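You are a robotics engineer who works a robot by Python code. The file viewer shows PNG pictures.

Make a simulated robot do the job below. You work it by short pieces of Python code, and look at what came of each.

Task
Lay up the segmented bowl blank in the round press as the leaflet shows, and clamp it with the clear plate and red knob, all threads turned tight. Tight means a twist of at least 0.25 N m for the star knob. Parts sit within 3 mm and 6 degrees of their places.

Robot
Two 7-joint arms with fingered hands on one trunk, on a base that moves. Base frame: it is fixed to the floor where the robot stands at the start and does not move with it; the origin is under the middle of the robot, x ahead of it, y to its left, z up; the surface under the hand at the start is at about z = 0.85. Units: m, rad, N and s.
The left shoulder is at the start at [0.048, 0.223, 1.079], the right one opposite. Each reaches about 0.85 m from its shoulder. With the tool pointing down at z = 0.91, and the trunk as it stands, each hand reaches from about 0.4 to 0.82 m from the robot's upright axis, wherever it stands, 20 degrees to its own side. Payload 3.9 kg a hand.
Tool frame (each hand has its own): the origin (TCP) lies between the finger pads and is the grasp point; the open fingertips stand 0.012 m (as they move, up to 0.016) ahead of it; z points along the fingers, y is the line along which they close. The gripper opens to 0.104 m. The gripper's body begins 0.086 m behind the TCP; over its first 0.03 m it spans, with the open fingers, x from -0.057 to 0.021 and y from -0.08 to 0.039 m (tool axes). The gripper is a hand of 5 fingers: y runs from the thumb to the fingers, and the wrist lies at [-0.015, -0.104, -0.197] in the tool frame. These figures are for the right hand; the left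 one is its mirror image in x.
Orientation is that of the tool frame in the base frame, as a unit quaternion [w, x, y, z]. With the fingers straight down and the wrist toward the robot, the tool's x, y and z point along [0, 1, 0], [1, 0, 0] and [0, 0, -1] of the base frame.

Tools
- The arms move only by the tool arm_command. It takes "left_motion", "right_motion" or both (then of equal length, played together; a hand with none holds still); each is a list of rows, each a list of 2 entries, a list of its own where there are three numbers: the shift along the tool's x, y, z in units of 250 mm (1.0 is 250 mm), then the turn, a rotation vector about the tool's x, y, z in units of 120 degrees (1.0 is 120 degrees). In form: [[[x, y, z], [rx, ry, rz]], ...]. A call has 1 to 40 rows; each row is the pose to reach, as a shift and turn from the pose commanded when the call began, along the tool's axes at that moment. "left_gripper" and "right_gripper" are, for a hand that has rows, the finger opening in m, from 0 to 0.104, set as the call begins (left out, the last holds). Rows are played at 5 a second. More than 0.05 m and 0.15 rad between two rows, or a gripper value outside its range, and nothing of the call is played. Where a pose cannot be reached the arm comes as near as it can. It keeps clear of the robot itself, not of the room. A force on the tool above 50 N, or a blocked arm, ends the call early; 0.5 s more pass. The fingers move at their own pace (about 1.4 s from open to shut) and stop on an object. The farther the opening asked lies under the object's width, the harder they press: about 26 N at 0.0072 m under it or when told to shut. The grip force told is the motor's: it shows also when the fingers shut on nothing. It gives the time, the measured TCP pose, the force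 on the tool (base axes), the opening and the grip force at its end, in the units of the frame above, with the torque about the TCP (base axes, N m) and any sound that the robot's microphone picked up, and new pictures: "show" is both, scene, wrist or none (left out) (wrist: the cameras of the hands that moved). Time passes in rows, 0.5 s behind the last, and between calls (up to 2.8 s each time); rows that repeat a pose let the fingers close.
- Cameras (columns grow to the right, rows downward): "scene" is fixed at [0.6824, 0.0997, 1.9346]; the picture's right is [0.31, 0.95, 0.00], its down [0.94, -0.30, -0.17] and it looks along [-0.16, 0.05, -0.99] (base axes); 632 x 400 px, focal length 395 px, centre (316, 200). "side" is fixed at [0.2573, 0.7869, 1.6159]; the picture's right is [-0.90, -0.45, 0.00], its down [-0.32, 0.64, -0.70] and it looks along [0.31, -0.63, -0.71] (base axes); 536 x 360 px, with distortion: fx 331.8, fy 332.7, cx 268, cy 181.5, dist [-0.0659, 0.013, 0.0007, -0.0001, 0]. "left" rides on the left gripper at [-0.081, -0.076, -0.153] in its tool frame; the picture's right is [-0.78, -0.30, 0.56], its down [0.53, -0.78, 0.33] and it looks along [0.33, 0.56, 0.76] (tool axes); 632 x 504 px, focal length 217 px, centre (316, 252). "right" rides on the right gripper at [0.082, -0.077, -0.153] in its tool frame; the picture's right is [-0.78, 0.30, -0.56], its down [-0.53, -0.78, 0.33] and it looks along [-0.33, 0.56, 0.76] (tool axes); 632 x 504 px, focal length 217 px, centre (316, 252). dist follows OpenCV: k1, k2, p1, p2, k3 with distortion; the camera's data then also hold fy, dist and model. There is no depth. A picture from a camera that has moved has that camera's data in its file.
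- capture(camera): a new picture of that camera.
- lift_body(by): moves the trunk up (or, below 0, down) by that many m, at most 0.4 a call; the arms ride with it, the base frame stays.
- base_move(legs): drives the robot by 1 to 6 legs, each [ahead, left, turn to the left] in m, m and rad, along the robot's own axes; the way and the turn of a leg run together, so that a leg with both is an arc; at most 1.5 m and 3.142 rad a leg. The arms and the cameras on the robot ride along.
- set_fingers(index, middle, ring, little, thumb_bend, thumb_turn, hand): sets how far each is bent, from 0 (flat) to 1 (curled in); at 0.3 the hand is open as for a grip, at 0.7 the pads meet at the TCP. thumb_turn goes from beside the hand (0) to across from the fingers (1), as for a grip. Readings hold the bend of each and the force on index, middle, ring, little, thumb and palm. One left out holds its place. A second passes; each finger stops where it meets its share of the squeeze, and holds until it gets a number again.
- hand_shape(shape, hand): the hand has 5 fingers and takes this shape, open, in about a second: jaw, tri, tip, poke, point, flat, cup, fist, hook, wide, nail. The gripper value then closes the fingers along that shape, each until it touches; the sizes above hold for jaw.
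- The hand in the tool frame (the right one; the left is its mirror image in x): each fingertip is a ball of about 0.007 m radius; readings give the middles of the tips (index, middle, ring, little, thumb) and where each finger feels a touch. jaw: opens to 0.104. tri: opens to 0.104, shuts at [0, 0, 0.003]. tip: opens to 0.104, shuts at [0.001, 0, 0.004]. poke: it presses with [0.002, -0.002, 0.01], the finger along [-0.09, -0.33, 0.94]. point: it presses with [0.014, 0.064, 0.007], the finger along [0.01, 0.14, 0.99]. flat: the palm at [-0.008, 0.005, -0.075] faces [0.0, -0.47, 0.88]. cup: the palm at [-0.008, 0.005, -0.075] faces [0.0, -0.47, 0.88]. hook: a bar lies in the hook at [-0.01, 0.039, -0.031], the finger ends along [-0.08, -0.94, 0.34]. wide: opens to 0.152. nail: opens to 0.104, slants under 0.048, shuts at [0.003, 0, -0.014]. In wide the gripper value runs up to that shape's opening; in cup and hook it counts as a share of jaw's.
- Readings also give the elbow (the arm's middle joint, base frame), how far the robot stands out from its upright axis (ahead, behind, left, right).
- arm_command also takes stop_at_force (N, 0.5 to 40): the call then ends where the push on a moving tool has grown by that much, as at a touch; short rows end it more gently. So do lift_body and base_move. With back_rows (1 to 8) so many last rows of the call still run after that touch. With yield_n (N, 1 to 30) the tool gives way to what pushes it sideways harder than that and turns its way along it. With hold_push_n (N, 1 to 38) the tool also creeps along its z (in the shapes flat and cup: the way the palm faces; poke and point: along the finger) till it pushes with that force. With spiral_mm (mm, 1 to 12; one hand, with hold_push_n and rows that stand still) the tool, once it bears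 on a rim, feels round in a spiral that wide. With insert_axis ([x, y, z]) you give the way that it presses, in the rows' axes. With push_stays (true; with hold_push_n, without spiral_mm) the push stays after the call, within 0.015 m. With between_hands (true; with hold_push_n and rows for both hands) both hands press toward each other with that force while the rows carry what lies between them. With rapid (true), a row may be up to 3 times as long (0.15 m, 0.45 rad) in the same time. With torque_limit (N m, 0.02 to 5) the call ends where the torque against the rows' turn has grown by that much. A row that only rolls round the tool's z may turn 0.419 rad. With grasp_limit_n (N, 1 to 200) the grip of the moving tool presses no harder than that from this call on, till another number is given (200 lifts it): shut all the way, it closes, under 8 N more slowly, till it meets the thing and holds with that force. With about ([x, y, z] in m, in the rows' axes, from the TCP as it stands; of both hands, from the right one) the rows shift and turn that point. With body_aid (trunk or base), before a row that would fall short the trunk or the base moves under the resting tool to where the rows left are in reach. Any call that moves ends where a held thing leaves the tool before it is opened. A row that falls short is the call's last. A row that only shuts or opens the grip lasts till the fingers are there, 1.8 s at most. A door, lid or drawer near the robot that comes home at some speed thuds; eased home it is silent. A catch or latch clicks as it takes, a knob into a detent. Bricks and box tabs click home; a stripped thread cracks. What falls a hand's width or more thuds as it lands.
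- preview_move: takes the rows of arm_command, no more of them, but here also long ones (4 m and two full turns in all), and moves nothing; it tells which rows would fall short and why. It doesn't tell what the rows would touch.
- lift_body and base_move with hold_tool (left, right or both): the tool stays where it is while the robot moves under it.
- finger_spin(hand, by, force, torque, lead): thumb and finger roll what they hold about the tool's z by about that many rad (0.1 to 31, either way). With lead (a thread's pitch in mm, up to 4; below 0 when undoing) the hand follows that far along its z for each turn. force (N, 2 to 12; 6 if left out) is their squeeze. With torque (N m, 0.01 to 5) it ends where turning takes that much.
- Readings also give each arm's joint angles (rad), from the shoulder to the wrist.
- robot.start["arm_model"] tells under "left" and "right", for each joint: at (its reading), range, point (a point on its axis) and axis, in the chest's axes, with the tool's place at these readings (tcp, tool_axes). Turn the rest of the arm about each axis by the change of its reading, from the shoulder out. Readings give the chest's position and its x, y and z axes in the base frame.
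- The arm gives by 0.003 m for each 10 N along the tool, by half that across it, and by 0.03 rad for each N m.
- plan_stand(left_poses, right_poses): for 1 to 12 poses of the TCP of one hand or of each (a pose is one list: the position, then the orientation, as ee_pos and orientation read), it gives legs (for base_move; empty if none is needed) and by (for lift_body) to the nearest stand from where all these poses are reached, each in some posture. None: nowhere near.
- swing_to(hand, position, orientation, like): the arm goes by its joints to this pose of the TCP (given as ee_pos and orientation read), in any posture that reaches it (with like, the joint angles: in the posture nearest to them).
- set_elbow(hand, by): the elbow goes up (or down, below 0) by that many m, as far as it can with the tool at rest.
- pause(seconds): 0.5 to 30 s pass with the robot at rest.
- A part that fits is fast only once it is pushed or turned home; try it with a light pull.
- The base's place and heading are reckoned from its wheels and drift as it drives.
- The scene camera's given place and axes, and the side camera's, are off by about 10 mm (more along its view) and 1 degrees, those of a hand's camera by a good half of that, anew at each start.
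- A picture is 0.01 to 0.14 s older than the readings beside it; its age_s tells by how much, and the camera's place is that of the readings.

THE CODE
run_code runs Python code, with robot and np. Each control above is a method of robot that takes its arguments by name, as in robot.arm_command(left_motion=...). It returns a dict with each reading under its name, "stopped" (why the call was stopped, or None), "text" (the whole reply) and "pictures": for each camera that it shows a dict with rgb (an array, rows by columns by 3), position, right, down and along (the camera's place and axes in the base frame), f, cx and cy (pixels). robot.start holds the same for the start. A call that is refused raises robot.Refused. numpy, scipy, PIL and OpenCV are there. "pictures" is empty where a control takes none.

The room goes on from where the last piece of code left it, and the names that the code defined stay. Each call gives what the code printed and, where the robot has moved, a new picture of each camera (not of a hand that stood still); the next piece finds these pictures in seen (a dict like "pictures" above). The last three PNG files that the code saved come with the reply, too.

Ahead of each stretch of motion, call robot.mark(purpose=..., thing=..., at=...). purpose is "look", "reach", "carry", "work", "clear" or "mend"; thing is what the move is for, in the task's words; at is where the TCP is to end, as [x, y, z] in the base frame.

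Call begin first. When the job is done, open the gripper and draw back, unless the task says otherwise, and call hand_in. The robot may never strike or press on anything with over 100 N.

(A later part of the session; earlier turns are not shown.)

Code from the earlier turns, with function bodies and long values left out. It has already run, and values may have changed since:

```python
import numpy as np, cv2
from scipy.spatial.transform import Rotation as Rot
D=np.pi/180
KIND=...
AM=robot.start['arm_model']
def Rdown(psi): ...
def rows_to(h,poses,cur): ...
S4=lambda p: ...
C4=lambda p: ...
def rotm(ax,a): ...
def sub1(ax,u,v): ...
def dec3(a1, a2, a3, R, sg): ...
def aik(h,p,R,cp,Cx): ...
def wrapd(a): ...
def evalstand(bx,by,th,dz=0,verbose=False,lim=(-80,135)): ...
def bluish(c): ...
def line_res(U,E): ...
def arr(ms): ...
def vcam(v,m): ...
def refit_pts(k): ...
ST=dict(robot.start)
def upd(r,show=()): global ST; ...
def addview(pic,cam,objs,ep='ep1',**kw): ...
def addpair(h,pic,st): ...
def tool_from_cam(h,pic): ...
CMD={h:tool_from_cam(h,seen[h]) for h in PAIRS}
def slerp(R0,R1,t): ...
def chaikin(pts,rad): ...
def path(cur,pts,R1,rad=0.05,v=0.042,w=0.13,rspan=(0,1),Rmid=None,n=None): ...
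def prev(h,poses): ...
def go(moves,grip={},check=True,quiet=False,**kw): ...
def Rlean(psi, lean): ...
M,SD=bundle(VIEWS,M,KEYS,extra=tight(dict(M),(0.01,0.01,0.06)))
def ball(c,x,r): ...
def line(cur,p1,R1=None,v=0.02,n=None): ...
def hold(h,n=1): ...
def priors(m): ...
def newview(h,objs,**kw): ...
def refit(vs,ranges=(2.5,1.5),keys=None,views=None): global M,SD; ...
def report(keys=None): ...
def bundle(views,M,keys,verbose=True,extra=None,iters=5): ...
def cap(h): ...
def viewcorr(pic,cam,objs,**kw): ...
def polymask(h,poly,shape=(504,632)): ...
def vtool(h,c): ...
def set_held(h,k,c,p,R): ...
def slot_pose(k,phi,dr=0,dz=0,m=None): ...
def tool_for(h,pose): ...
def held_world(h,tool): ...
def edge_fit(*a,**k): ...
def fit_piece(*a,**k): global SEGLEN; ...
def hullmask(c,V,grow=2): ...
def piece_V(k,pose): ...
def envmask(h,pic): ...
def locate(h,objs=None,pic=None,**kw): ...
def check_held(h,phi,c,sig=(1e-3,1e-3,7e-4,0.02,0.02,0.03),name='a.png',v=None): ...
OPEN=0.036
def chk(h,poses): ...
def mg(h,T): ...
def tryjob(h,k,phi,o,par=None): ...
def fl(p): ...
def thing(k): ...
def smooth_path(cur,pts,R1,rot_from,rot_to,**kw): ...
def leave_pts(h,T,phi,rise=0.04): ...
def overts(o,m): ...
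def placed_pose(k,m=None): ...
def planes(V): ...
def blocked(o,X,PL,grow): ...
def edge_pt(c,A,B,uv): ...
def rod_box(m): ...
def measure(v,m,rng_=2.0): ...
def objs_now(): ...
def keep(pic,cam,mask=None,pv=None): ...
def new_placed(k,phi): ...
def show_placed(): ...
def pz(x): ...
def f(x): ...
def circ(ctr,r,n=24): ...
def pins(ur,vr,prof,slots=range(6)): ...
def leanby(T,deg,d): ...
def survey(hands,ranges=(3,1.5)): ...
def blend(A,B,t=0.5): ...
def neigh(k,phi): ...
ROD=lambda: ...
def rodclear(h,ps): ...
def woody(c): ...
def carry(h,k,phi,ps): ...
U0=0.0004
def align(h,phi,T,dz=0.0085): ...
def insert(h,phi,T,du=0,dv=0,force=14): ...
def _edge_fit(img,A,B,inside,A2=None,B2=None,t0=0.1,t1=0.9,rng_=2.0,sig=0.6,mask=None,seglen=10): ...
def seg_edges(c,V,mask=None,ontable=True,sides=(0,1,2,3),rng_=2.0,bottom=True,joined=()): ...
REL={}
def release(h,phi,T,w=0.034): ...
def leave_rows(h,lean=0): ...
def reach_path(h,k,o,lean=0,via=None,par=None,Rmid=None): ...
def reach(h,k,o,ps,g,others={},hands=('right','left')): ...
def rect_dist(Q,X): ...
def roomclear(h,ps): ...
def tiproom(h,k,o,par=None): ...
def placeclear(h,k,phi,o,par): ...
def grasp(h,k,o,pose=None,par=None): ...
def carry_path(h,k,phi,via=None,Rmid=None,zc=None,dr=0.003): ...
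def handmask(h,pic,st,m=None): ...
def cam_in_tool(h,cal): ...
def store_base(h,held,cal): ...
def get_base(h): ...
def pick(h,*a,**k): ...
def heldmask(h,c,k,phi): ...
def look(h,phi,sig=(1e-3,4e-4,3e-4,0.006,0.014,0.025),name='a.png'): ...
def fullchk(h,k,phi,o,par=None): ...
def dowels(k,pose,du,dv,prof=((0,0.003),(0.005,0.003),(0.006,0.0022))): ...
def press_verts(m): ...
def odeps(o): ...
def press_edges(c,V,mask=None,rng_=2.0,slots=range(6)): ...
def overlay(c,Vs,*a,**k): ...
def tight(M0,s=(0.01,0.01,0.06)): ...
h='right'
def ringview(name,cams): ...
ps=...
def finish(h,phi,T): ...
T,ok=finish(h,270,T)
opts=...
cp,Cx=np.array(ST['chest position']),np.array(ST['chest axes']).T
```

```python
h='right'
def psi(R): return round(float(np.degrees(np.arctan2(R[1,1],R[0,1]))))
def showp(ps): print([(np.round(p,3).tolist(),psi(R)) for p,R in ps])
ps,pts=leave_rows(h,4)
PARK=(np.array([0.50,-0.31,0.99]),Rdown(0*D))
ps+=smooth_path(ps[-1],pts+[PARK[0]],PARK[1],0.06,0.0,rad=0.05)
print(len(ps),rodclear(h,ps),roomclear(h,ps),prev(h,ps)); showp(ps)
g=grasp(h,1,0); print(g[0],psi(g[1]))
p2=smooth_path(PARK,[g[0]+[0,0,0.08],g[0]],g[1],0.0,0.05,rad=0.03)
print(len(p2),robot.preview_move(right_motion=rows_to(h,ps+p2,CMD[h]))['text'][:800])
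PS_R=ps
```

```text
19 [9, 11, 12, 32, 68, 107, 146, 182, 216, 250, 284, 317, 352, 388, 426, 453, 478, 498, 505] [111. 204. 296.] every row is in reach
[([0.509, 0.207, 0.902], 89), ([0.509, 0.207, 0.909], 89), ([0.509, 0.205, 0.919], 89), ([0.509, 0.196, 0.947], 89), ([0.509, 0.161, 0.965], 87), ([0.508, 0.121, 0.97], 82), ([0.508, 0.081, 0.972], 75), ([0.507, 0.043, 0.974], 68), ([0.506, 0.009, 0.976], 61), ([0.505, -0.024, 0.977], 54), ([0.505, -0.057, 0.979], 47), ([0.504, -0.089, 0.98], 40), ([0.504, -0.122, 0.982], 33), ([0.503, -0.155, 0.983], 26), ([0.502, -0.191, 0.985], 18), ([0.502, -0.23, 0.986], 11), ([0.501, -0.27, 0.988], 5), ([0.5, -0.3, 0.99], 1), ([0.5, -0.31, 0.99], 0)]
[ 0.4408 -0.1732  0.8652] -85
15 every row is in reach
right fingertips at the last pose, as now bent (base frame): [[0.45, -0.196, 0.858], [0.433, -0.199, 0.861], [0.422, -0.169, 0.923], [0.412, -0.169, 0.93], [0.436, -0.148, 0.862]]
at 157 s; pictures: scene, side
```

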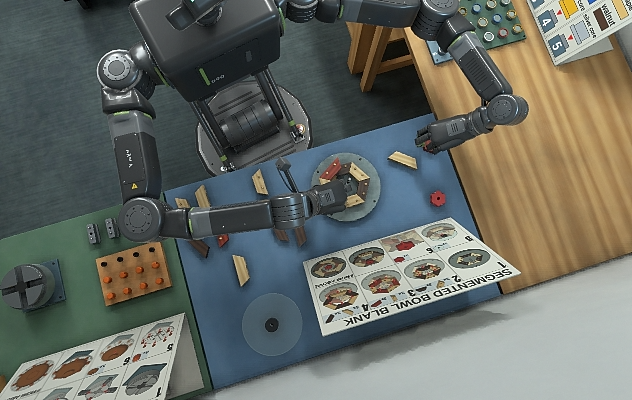

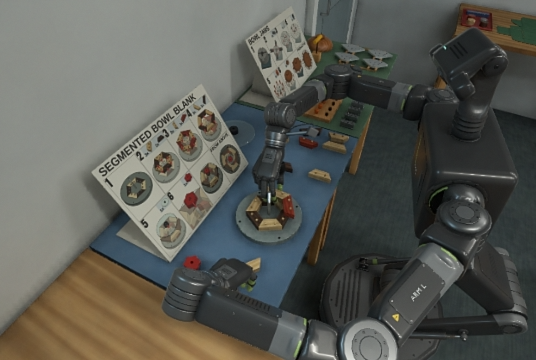

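```python
robot.mark(purpose='clear',thing=thing(15),at=fl(PARK[0]))
r=go({'right':PS_R},{'right':OPEN})
vs=survey(['left','right'])
h='left'; T=vtool(h,vcam(vs[0],M)); g=grasp(h,18,1)
print('to go',((g[0]-T[0])*1e3).round(1),(Rot.from_matrix(g[1]@T[1].T).as_rotvec()/D).round(2))
robot.mark(purpose='reach',thing=thing(18),at=fl(g[0]))
pick(h,18,1,T)
ps=carry_path(h,18,90,zc=0.945)
print(len(ps),rodclear(h,ps),roomclear(h,ps),prev(h,ps)); showp(ps)
```

```text
right rows 19 t 162.3 at [ 0.4984 -0.3094  0.9878] err mm [-1.6  0.6 -2.2] rot [ 0.4  -0.1   0.03] F [0.3, 0.1, -0.2] M [0.01, -0.01, 0.02] w 0.0377 0.1
n 4431 median px 0.09 rms 0.194
placed #8 at 240: u 0.0 v 0.1 z 0.3 mm yaw 1.7 deg sd [0.1 0.1 0.1]
placed #11 at 180: u -0.2 v 0.6 z 0.1 mm yaw 1.5 deg sd [0.1 0.1 0.1]
placed #3 at 0: u -0.0 v -0.2 z 0.2 mm yaw 0.3 deg sd [0.1 0.1 0.1]
placed #14 at 60: u 0.3 v 0.3 z 0.1 mm yaw 0.2 deg sd [0.1 0.1 0.1]
placed #17 at 300: u 0.0 v 0.1 z -0.1 mm yaw -0.4 deg sd [0.2 0.2 0.1]
placed #5 at 120: u 0.4 v -0.1 z 0.3 mm yaw 0.9 deg sd [0.2 0.2 0.1]
placed #13 at 210: u 0.2 v 0.6 z 0.5 mm yaw 2.0 deg sd [0.3 0.5 0.3]
placed #15 at 270: u 0.4 v 0.7 z 0.6 mm yaw 0.1 deg sd [0.3 0.5 0.3]
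to go [  0.2   0.4 -28.9] [-0.2  -0.19  0.29]
left rows 6 t 164.0 at [0.4527 0.5179 0.8652] err mm [-0.3  0.8  1.2] rot [-0.03 -0.12 -0.31] F [0.2, 0.5, -0.6] M [0.04, 0.0, 0.03] w 0.0368 0.1
cam fit n 74 press 2 med px 0.12 corr [-0.2  0.2  0.3 -1.1  0.3  0.6] sd [0.25 0.21 0.24]
grasp error mm (tool) [ 0.1 -0.8 -0.9]
  >> left_mean force: [0.09, 0.08, 0.2]
  >> right_mean force: [0.02, 0.0, -0.02]
w 0.0212 [6.9, 7.7, 0.0, 0.1, 14.7, 0.0] [[-0.0088, 0.0131, 0.0027], [0.008, 0.014, 0.0026], None, None, [0.0004, -0.0131, 0.0028]] F [0.09, 0.08, 0.2]
cam fit n 61 press 2 med px 0.16 corr [ 0.2  0.6  0.4 -1.2  0.6  0. ] sd [0.42 0.49 0.66]
piece fit n 26 rms px 0.15 d mm [0.01 0.71 0.  ] deg [-0.34 -0.26 -0.82] sd [0.14 0.17 0.19] [0.39 0.36 0.33]
held 18 origin in tool mm [-4.8 -0.5 14.3]
12 [214, 214, 199, 162, 124, 89, 54, 25, 16, 13, 12, 12] [114. 547. 326.] every row is in reach
[([0.453, 0.518, 0.874], -96), ([0.453, 0.518, 0.905], -96), ([0.459, 0.502, 0.94], -95), ([0.472, 0.465, 0.95], -94), ([0.485, 0.427, 0.953], -92), ([0.499, 0.389, 0.957], -91), ([0.51, 0.351, 0.952], -90), ([0.511, 0.327, 0.934], -90), ([0.511, 0.32, 0.927], -90), ([0.511, 0.318, 0.922], -90), ([0.511, 0.317, 0.917], -90), ([0.511, 0.317, 0.915], -90)]
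at 166 s; pictures: scene, right, left, side, c.png, b.png
```

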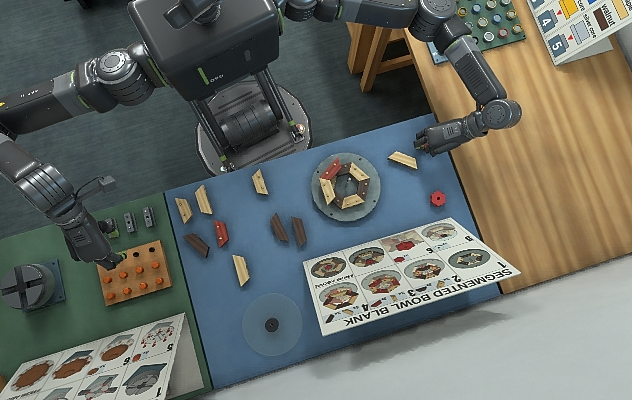

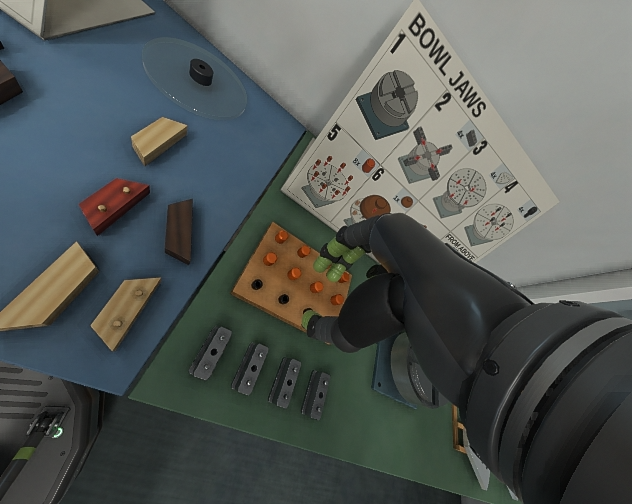

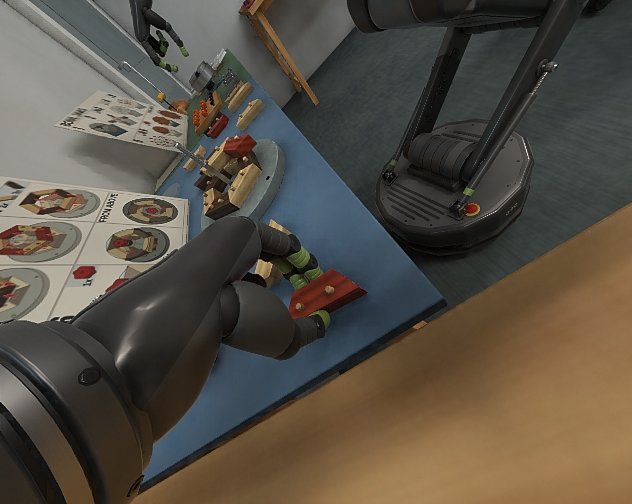

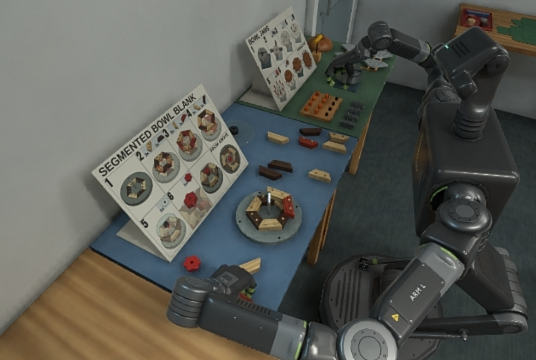

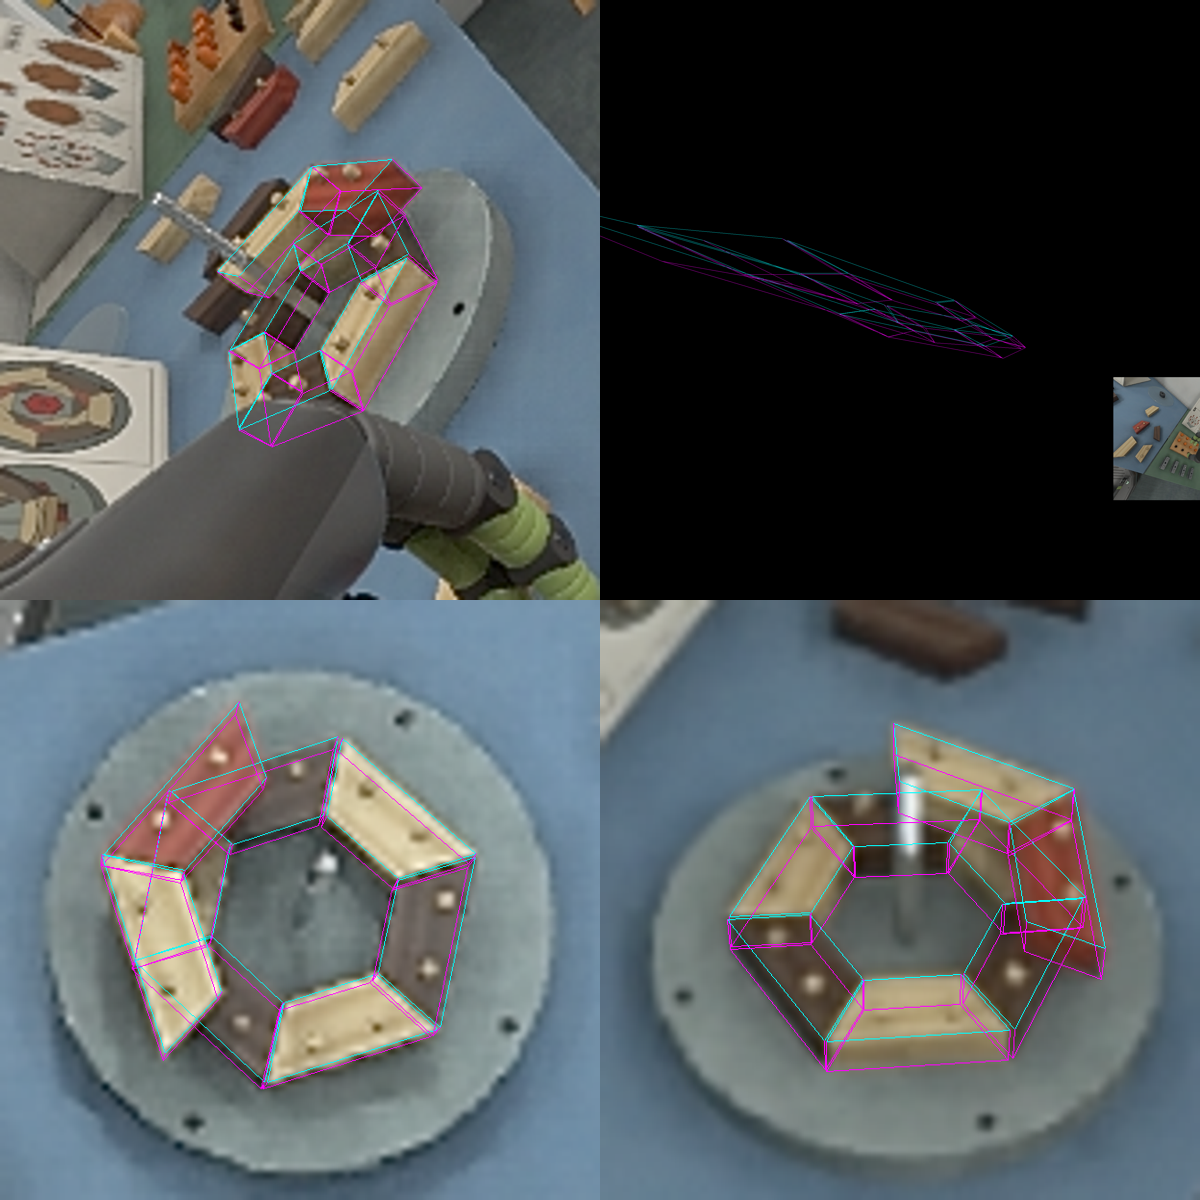

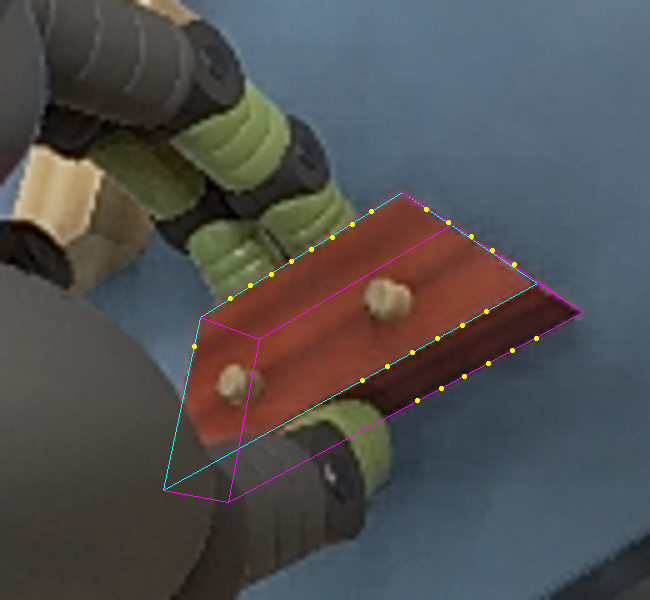

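```python
T,e=carry(h,18,90,ps)
assert np.abs(e[:2]-[0.003,0]).max()<0.003
T,ok=finish(h,90,T)
```

```text
left rows 12 t 168.3 at [0.5114 0.3159 0.9133] err mm [ 0.2 -0.7 -1.6] rot [ 0.11  0.17 -0.01] F [0.9, 0.6, -0.7] M [-0.04, -0.01, -0.01] w 0.021 15.9
cam fit n 101 press 2 med px 0.13 corr [-0.8 -0.9 -0.8  0.2 -0.1  0.8] sd [0.17 0.13 0.09]
piece fit n 24 rms px 0.18 d mm [ 0.03 -0.27 -0.01] deg [-0.01 -0.43  0.58] sd [0.19 0.16 0.27] [0.33 0.44 0.37]
piece vs slot (u,v,z) mm [ 2.01 -0.36 14.81] [ 0.14 -0.54  0.54]
held 18 origin in tool mm [-4.5 -0.6 14.3]
left rows 4 t 169.4 at [0.5101 0.3143 0.909 ] err mm [-0.9  0.3  0.6] rot [-0.08 -0.02  0.06] F [-0.3, -0.3, -0.8] M [-0.04, 0.0, -0.02] w 0.0218 15.7
[8.0, 7.5, 0.0, 0.0, 15.5, 0.0] [[-0.0071, 0.0126, 0.0045], [0.0097, 0.0131, 0.0035], None, None, [-0.0002, -0.0131, 0.0028]]
cam fit n 103 press 2 med px 0.12 corr [-0.8  0.6  0.3 -0.1 -0.9  1.8] sd [0.16 0.13 0.09]
piece fit n 24 rms px 0.15 d mm [-0.27 -0.33  0.05] deg [ 0.08 -0.19  2.71] sd [0.2  0.18 0.28] [0.33 0.49 0.38]
piece vs slot (u,v,z) mm [ 0.46 -0.3   9.24] [-0.04  0.3   2.15]
held 18 origin in tool mm [-4.6 -0.3 14.3]
left rows 7 t 171.0 at [0.5113 0.313  0.8988] err mm [ 0.3 -1.1  0.1] rot [-0.34  0.01 -0.13] F [0.3, -0.9, 4.1] M [0.01, -0.01, 0.0] w 0.0206 15.9
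[7.6, 7.6, 0.0, 0.0, 14.7, 0.0] [[-0.0085, 0.0128, 0.0044], [0.0094, 0.0135, 0.0037], None, None, [0.0007, -0.0132, 0.0024]] F slot [-0.8992 -0.3023  4.1   ]
cam fit n 96 press 2 med px 0.13 corr [-0.2 -0.6 -1.1 -0.9  0.1  0.6] sd [0.14 0.12 0.09]
piece fit n 25 rms px 0.14 d mm [-0.35 -0.76  0.03] deg [ 0.03 -0.76  1.28] sd [0.3  0.3  0.49] [0.87 0.49 0.49]
piece vs slot (u,v,z) mm [-0.38 -0.37 -0.08] [-0.09 -0.28 -1.56]
held 18 origin in tool mm [-4.2 -0.4 14.4]
open 0.0334 [0.0, 0.1, 0.0, 0.0, 0.0, 0.0] None F [-0.9, 0.0, -1.0]
cam fit n 104 press 2 med px 0.11 corr [-0.1  0.2 -0.3  0.1 -1.1  1.2] sd [0.14 0.12 0.08]
piece fit n 26 rms px 0.10 d mm [ 0.02 -0.36 -0.18] deg [ 0.01 -0.34 -1.43] sd [0.35 0.28 0.52] [0.63 0.57 0.39]
tips in piece [[-22.9, 5.4, 11.2], [-23.6, -12.7, 10.1], [25.5, -4.9, 7.4]] dy 1.3
at 173 s; pictures: scene, left, side, a.png
```

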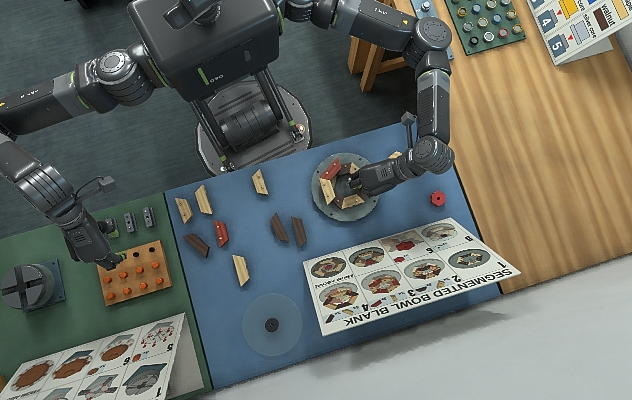

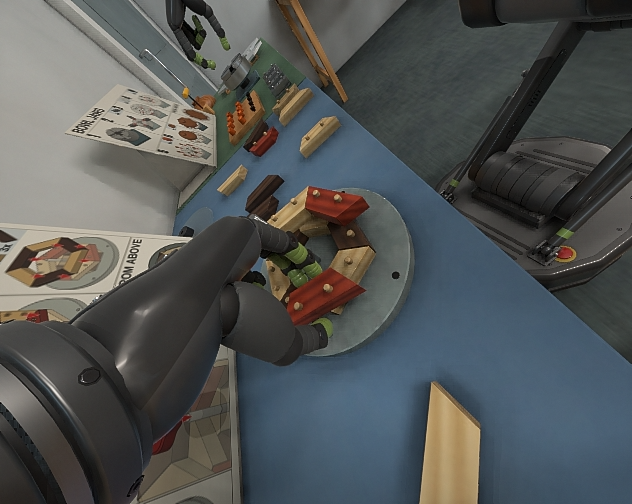

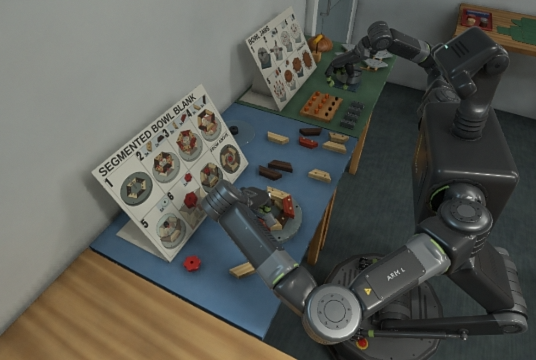

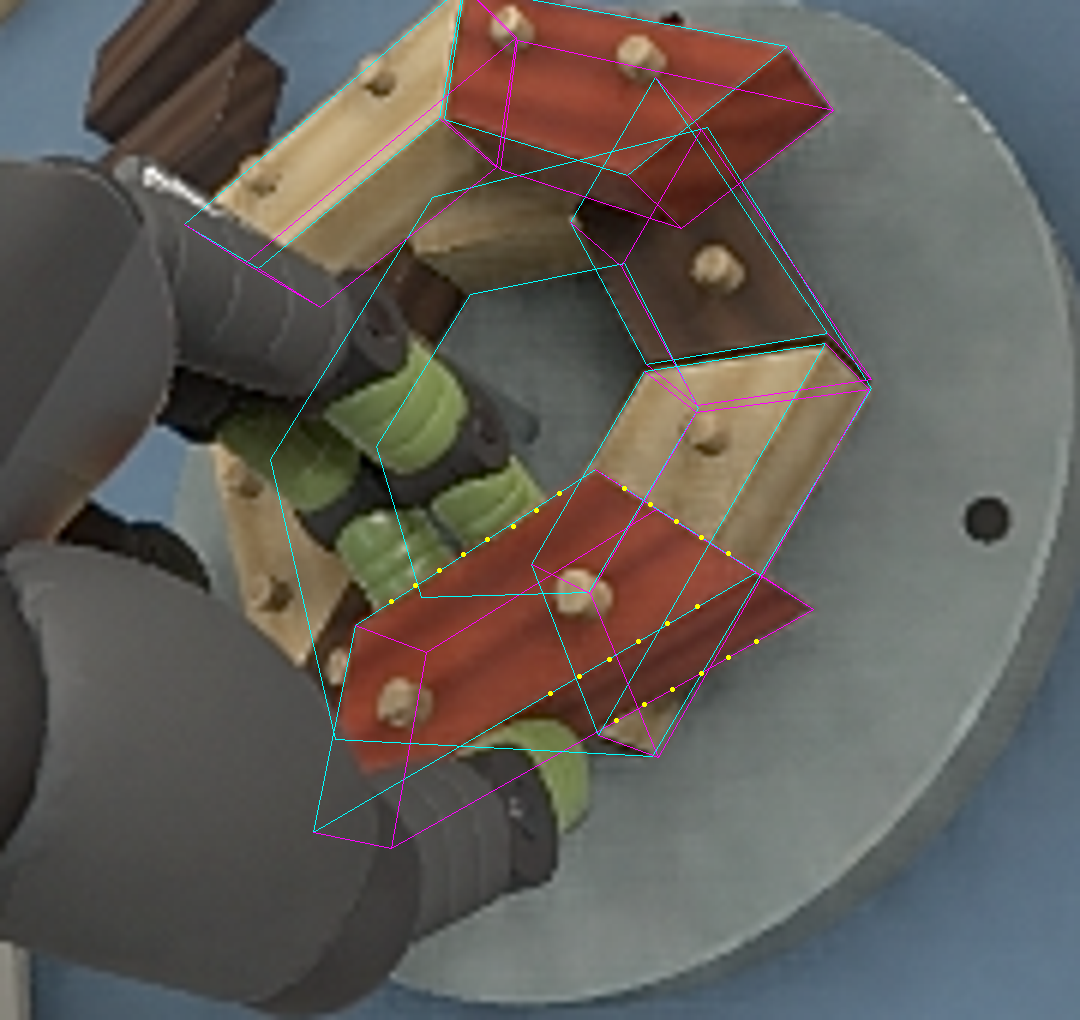

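```python
def reach_path2(h,k,o,lean=0,via=None,par=None,Rmid=None,out=0.02,up=0.08):
    g=grasp(h,k,o,par=par); ps,pts=leave_rows(h,lean); d=REL[h]; ov=np.array([np.cos(d['phi']*D),np.sin(d['phi']*D),0])
    pts=[pts[0]]+([CMD[h][0]+ov*out+[0,0,up]] if out is not None else [])
    ps+=smooth_path(ps[-1],pts+[np.array(x) for x in (via or [])]+[g[0]+[0,0,0.08],g[0]+[0,0,0.034]],g[1],0.06,0.02,rad=0.03,Rmid=Rmid)
    return ps+[(g[0]+[0,0,0.029],g[1])],g
h='left'
ps,g=reach_path2(h,4,1,lean=4,via=[(0.455,0.27,0.99)],out=0.012,up=0.08)
print(len(ps),rodclear(h,ps),roomclear(h,ps),prev(h,ps),tiproom(h,4,1),placeclear(h,4,150,1,None)); showp(ps)
```

```text
15 [9, 11, 12, 27, 27, 30, 46, 57, 83, 115, 149, 182, 182, 181, 180] [109. 348. 320.] every row is in reach (np.float64(77.6), 9) 8
[([0.511, 0.313, 0.902], -92), ([0.511, 0.313, 0.909], -92), ([0.511, 0.314, 0.92], -92), ([0.511, 0.319, 0.951], -92), ([0.497, 0.312, 0.982], -92), ([0.468, 0.282, 0.987], -92), ([0.453, 0.244, 0.985], -91), ([0.449, 0.203, 0.977], -90), ([0.445, 0.163, 0.969], -90), ([0.441, 0.122, 0.961], -89), ([0.437, 0.082, 0.953], -89), ([0.433, 0.044, 0.938], -88), ([0.432, 0.038, 0.908], -88), ([0.432, 0.038, 0.898], -88), ([0.432, 0.038, 0.893], -88)]
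at 173 s; pictures: scene, side
```

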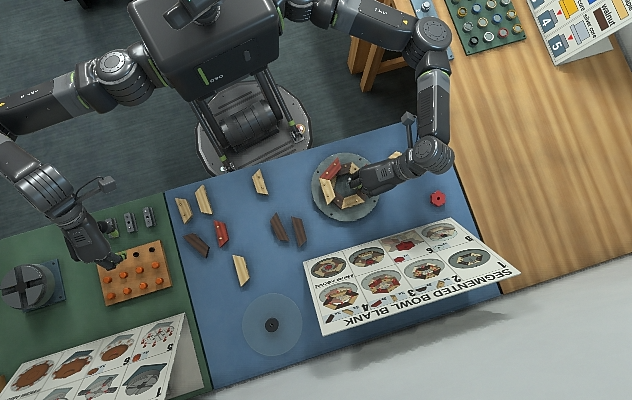

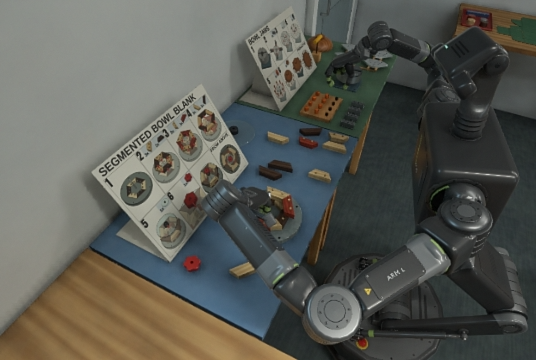

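```python
T=reach(h,4,1,ps,g,hands=('left',))
pick(h,4,1,T)
ps=carry_path(h,4,150,zc=0.945,via=[(0.415,0.20,0.955)])
print(len(ps),rodclear(h,ps),roomclear(h,ps),prev(h,ps),ST['left_elbow']); showp(ps)
```

```text
left rows 15 t 176.7 at [0.4327 0.0384 0.892 ] err mm [ 0.3  0.7 -1.1] rot [0.09 0.26 0.16] F [0.1, 0.0, -0.4] M [0.04, 0.01, 0.0] w 0.0352 0.0
n 4538 median px 0.09 rms 0.194
placed #8 at 240: u 0.0 v 0.1 z 0.3 mm yaw 1.7 deg sd [0.1 0.1 0.1]
placed #11 at 180: u -0.2 v 0.5 z 0.1 mm yaw 1.5 deg sd [0.1 0.1 0.1]
placed #3 at 0: u -0.0 v -0.2 z 0.2 mm yaw 0.3 deg sd [0.1 0.1 0.1]
placed #14 at 60: u 0.2 v 0.3 z 0.1 mm yaw 0.2 deg sd [0.1 0.1 0.1]
placed #17 at 300: u 0.0 v 0.1 z -0.1 mm yaw -0.4 deg sd [0.2 0.2 0.1]
placed #5 at 120: u 0.4 v -0.2 z 0.3 mm yaw 1.3 deg sd [0.1 0.2 0.1]
placed #13 at 210: u 0.1 v 0.7 z 0.5 mm yaw 2.2 deg sd [0.2 0.4 0.2]
placed #15 at 270: u 0.4 v 0.8 z 0.6 mm yaw 0.1 deg sd [0.2 0.4 0.2]
placed #18 at 90: u 0.5 v -0.3 z -0.2 mm yaw -0.4 deg sd [0.5 0.7 0.7]
to go [  0.2  -0.3 -28. ] [-0.07 -0.25 -0.06]
left rows 6 t 178.4 at [0.4322 0.0384 0.8647] err mm [-0.3  0.8  0.6] rot [-0.13  0.05  0.19] F [-0.1, 0.3, -0.5] M [-0.02, -0.01, -0.01] w 0.0352 0.1
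cam fit n 54 press 0 med px 0.09 corr [-0.2 -0.2  0.4 -0.8 -0.6  4.3] sd [0.31 0.17 0.19]
grasp error mm (tool) [ 0.2 -0.3 -0.6]
  >> left_mean force: [-0.06, 0.19, 0.2]
  >> right_mean force: [-0.06, -0.15, -0.36]
w 0.021 [7.8, 6.3, 0.0, 0.0, 14.0, 0.0] [[-0.0079, 0.0114, 0.0038], [0.0091, 0.011, 0.0025], None, None, [0.0005, -0.0149, 0.0033]] F [-0.06, 0.19, 0.2]
cam fit n 47 press 0 med px 0.09 corr [-0.  -0.   0.8 -0.  -0.7  4.3] sd [0.38 0.45 0.2 ]
piece fit n 24 rms px 0.11 d mm [ 0.78 -0.59  0.07] deg [-0.29  0.71 -0.18] sd [0.15 0.18 0.19] [0.39 0.45 0.36]
held 4 origin in tool mm [-3.4 -2.1 13.8]
15 [180, 181, 176, 151, 120, 91, 67, 52, 51, 47, 25, 15, 12, 10, 10] [181. 343. 398.] every row is in reach [0.3419, 0.4384, 1.0252]
[([0.433, 0.038, 0.874], -88), ([0.433, 0.038, 0.905], -87), ([0.431, 0.055, 0.94], -81), ([0.427, 0.09, 0.948], -74), ([0.423, 0.123, 0.95], -67), ([0.42, 0.155, 0.952], -59), ([0.418, 0.186, 0.954], -52), ([0.418, 0.219, 0.956], -45), ([0.422, 0.256, 0.957], -38), ([0.431, 0.295, 0.956], -31), ([0.451, 0.296, 0.939], -30), ([0.458, 0.292, 0.932], -30), ([0.459, 0.291, 0.927], -30), ([0.461, 0.291, 0.922], -30), ([0.461, 0.291, 0.92], -30)]
at 180 s; pictures: scene, left, side, c.png, b.png
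```

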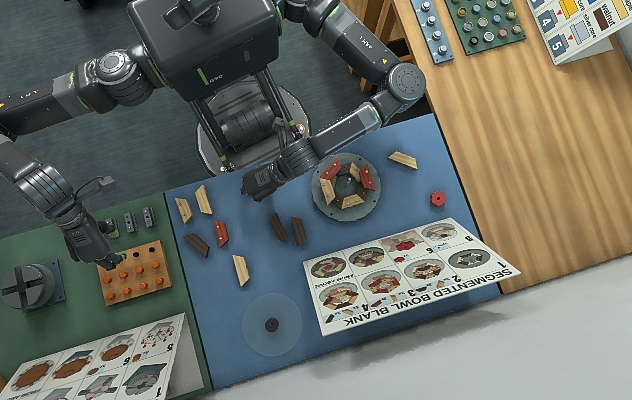

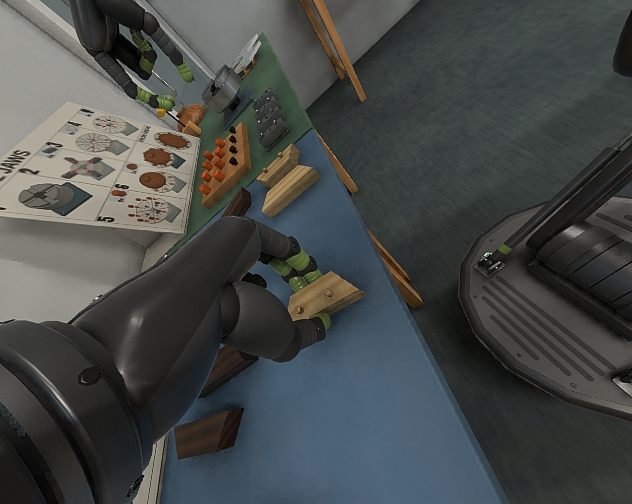

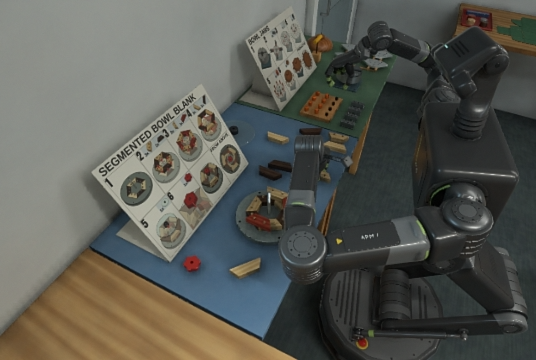

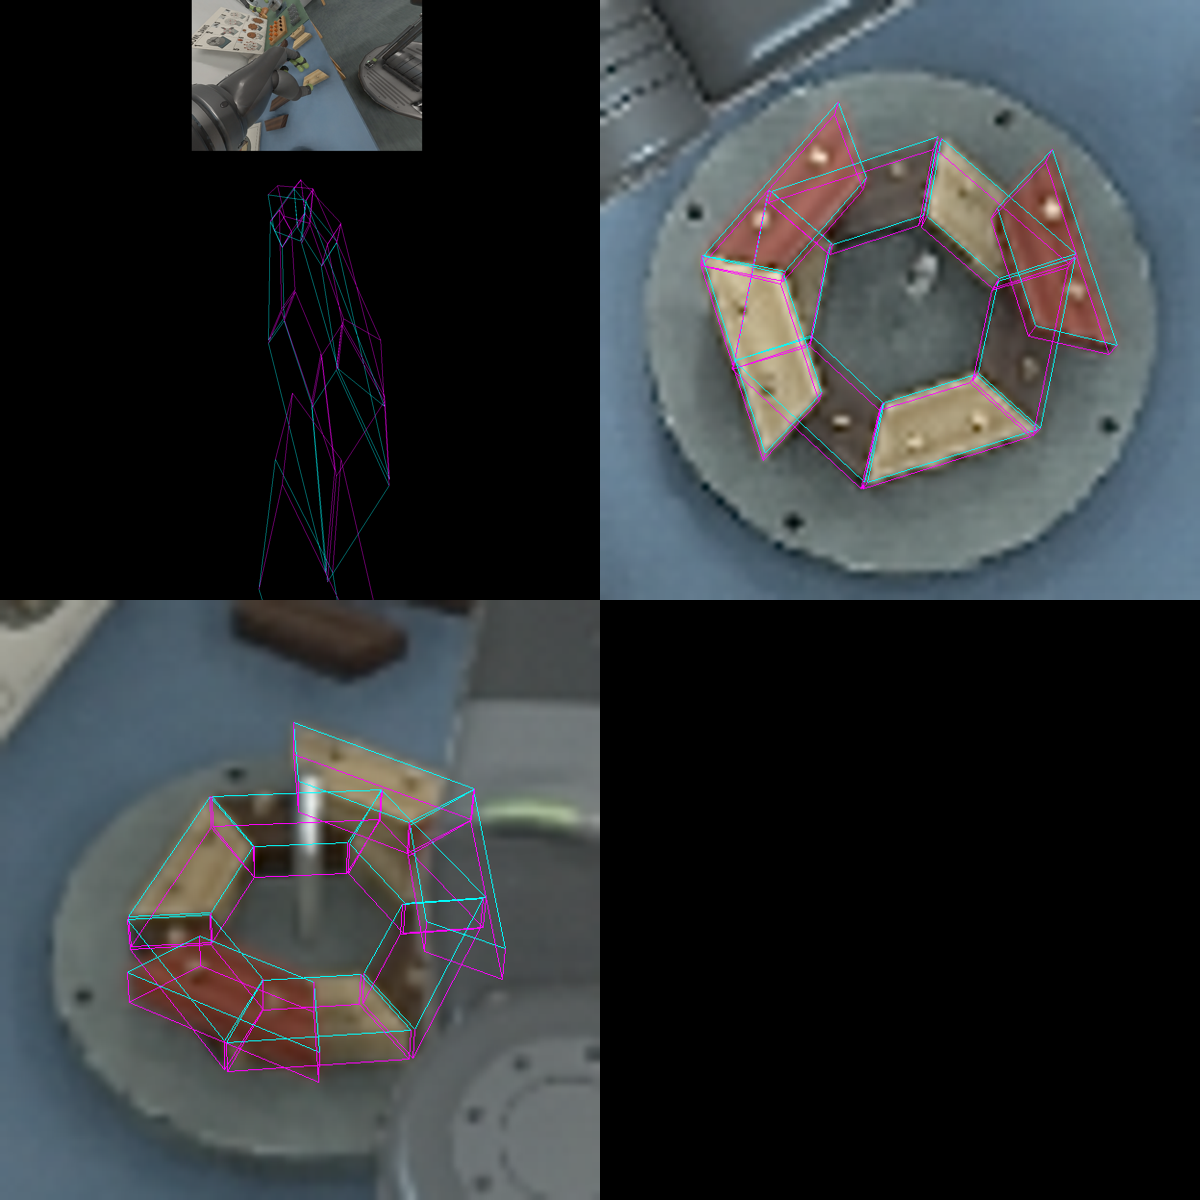

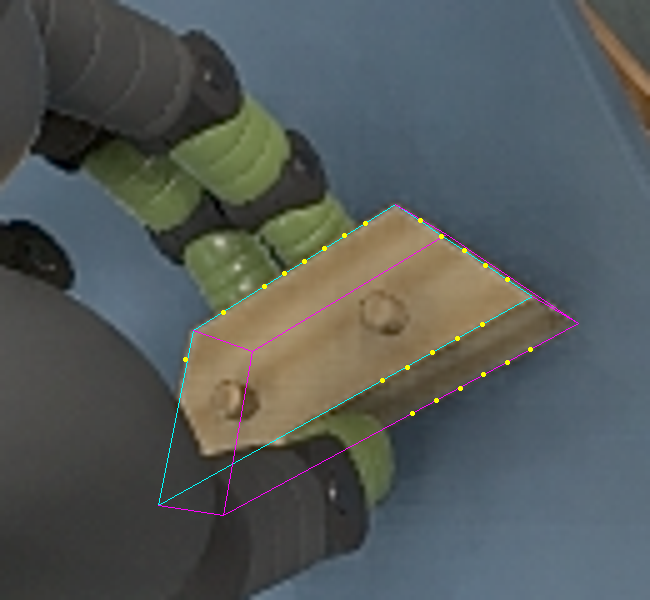

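```python
T,e=carry(h,4,150,ps)
assert np.abs(e[:2]-[0.003,0]).max()<0.003
T,ok=finish(h,150,T)
```

```text
left rows 15 t 183.3 at [0.4609 0.2902 0.9214] err mm [-0.1 -0.4  0.9] rot [ 0.01  0.1  -0.18] F [-0.3, 0.0, -0.3] M [-0.03, 0.03, 0.0] w 0.0207 16.1
cam fit n 106 press 4 med px 0.09 corr [-0.3  0.5  0.5  0.3 -0.8  0.6] sd [0.2  0.13 0.08]
piece fit n 19 rms px 0.21 d mm [ 0.28 -0.66  0.22] deg [-0.04  0.11 -1.75] sd [0.2  0.15 0.28] [0.32 0.67 0.45]
piece vs slot (u,v,z) mm [ 3.   -1.06 21.88] [-0.04  0.04 -1.97]
held 4 origin in tool mm [-2.8 -2.4 13.5]
left rows 5 t 184.6 at [0.4638 0.2888 0.9079] err mm [0.8 0.1 0.1] rot [-0.02  0.06 -0.15] F [-0.5, 0.1, -0.8] M [0.0, 0.02, 0.0] w 0.0207 15.2
[7.2, 7.1, 0.0, 0.0, 14.4, 0.1] [[-0.0084, 0.0108, 0.0045], [0.0087, 0.0126, 0.0028], None, None, [0.0012, -0.0147, 0.0029]]
cam fit n 108 press 4 med px 0.11 corr [ 0.5  0.1 -0.3  0.4 -0.7  0. ] sd [0.17 0.12 0.07]
piece fit n 18 rms px 0.37 d mm [ 0.43 -0.88  0.29] deg [-0.15 -0.07 -1.23] sd [0.2  0.19 0.28] [0.34 0.74 0.49]
piece vs slot (u,v,z) mm [ 0.14 -0.4   8.7 ] [-0.09 -0.18  0.38]
held 4 origin in tool mm [-2.5 -2.5 13.4]
left rows 7 t 186.2 at [0.463  0.2884 0.8976] err mm [ 0.  -0.  -0.3] rot [ 0.1  -0.33  0.46] F [-0.5, 0.4, 2.3] M [0.01, 0.03, 0.01] w 0.0201 16.1
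[8.0, 7.3, 0.0, 0.0, 15.4, 0.1] [[-0.0074, 0.011, 0.0043], [0.0088, 0.0123, 0.0024], None, None, [0.0008, -0.0144, 0.0027]] F slot [ 0.6333 -0.0948  2.3   ]
cam fit n 102 press 4 med px 0.12 corr [-1.1 -0.4 -1.   2.4 -0.5  0.2] sd [0.17 0.12 0.07]
piece fit n 16 rms px 0.15 d mm [ 0.25 -0.76  0.47] deg [ 0.15 -0.43 -1.32] sd [0.3  0.39 0.48] [0.97 1.06 0.59]
piece vs slot (u,v,z) mm [-0.29 -0.05  0.2 ] [ 0.06 -0.    0.3 ]
held 4 origin in tool mm [-2.7 -2.4 13.3]
open 0.035 [0.1, 0.0, 0.1, 0.1, 0.0, 0.0] None F [0.4, -0.1, 0.0]
cam fit n 101 press 2 med px 0.12 corr [-1.2  0.4 -0.6  1.5 -0.2  0.4] sd [0.18 0.12 0.08]
piece fit n 17 rms px 0.13 d mm [-0.14 -0.09  0.34] deg [-0.02 -0.51  0.03] sd [0.32 0.49 0.54] [1.16 1.49 0.66]
tips in piece [[-26.5, 5.7, 8.8], [-25.5, -13.3, 9.2], [23.7, -2.1, 7.8]] dy -1.0
at 188 s; pictures: scene, left, side, a.png
```

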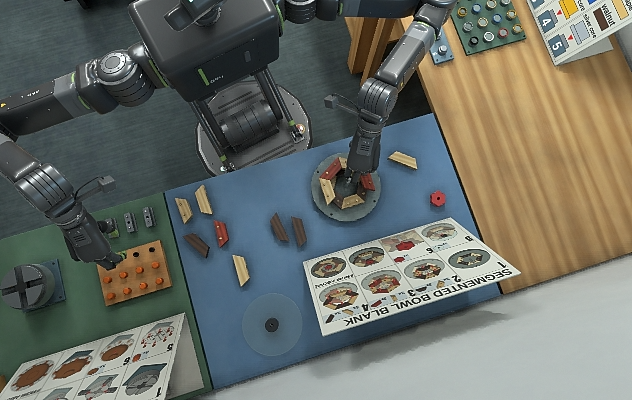

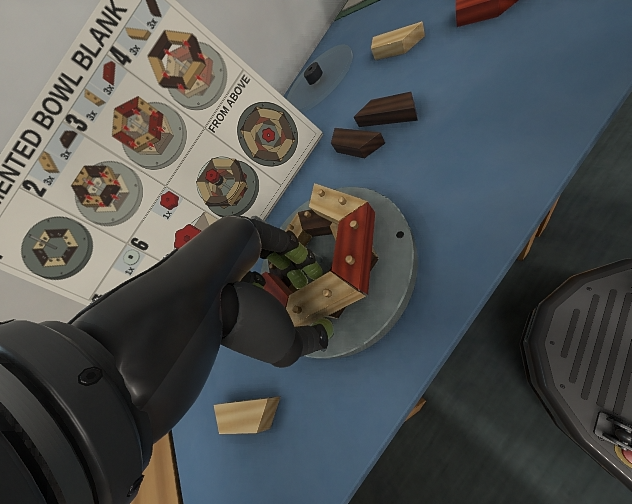

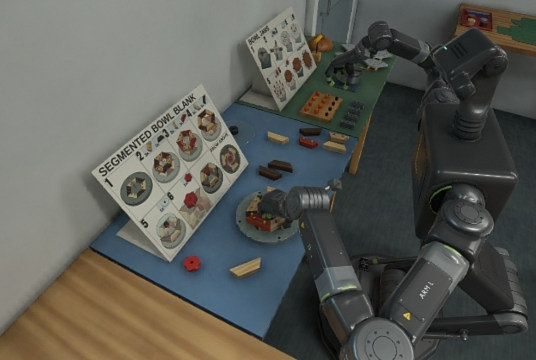

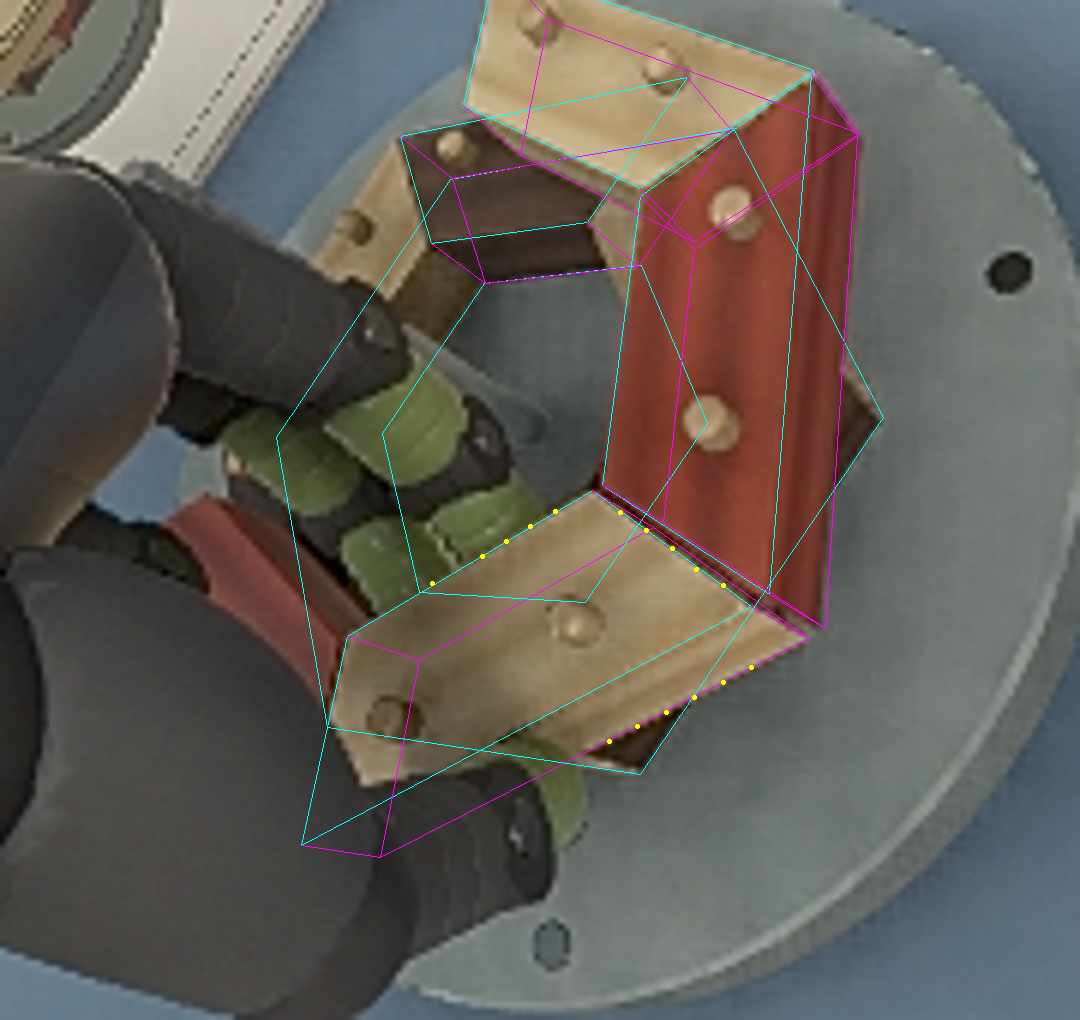

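```python
h='left'
ps,g=reach_path2(h,7,0,lean=4,via=[(0.45,0.22,0.985)],out=0.012,up=0.08)
print(len(ps),rodclear(h,ps),roomclear(h,ps),robot.preview_move(left_motion=rows_to(h,ps,CMD[h]))['text'],tiproom(h,7,0),placeclear(h,7,330,0,None)); showp(ps)
cp,Cx=np.array(ST['chest position']),np.array(ST['chest axes']).T
a=aik(h,*g,cp,Cx); print(a, ST['left_elbow'],ST['left_joint angles'])
wr=g[0]+g[1]@[0.015,-0.104,-0.197]; print('wrist',wr)
sh=cp+Cx@np.array(AM[h]['point'][1]); print('shoulder',sh)
pt=np.array(AM[h]['point']); La=np.linalg.norm(pt[3]-pt[1]); Lb=np.linalg.norm(pt[5]-pt[3]); print(La,Lb)
d=np.linalg.norm(wr-sh); u=(wr-sh)/d; x=(La**2-Lb**2+d*d)/(2*d); rr=np.sqrt(La**2-x*x); e1=np.cross([0,0,1],u); e1/=np.linalg.norm(e1); e2=np.cross(u,e1)
for an in range(-60,61,15):
    el=sh+u*x+rr*(e1*np.cos(an*D)+e2*np.sin(an*D)); S=el+np.linspace(0,1,50)[:,None]*(wr-el)
    print(an,el.round(3),round(np.linalg.norm(S-np.r_[ROD(),0.96],axis=1).min(),3))
```

```text
17 [9, 11, 11, 24, 29, 42, 65, 92, 126, 157, 191, 226, 264, 289, 281, 278, 276] [160. 192. 336.] every row is in reach
left fingertips at the last pose, as now bent (base frame): [[0.516, -0.119, 0.888], [0.534, -0.12, 0.891], [0.542, -0.091, 0.954], [0.552, -0.089, 0.96], [0.526, -0.069, 0.891]] (np.float64(12.5), 6) 9
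[([0.462, 0.289, 0.902], -29), ([0.462, 0.289, 0.909], -29), ([0.461, 0.289, 0.919], -29), ([0.459, 0.291, 0.95], -29), ([0.452, 0.273, 0.98], -31), ([0.451, 0.232, 0.983], -36), ([0.457, 0.19, 0.981], -42), ([0.466, 0.15, 0.976], -49), ([0.476, 0.11, 0.971], -57), ([0.485, 0.071, 0.966], -64), ([0.494, 0.031, 0.961], -72), ([0.504, -0.01, 0.956], -79), ([0.513, -0.05, 0.951], -85), ([0.522, -0.089, 0.939], -90), ([0.524, -0.095, 0.91], -92), ([0.524, -0.095, 0.899], -92), ([0.524, -0.095, 0.894], -92)]
(np.float64(0.3244141777403558), array([ 1.6879, -0.077 , -1.5674,  1.3499,  1.69  , -0.9416, -0.472 ]), array([0.3936, 0.2841, 1.0653])) [0.1653, 0.5789, 1.0626] [1.634, 1.121, -1.41, 2.218, 1.304, -1.031, 0.471]
wrist [0.5144 0.0057 1.0642]
shoulder [0.0661 0.2638 1.0724]
0.3281929462983627 0.3031111512300397
-60 [0.346 0.207 0.912] 0.157
-45 [0.365 0.239 0.94 ] 0.13
-30 [0.38  0.263 0.978] 0.116
-15 [0.39  0.279 1.021] 0.121
0 [0.394 0.284 1.068] 0.143
15 [0.391 0.278 1.115] 0.172
30 [0.383 0.262 1.158] 0.202
45 [0.369 0.237 1.196] 0.229
60 [0.351 0.204 1.225] 0.25
at 188 s; pictures: scene, side
```

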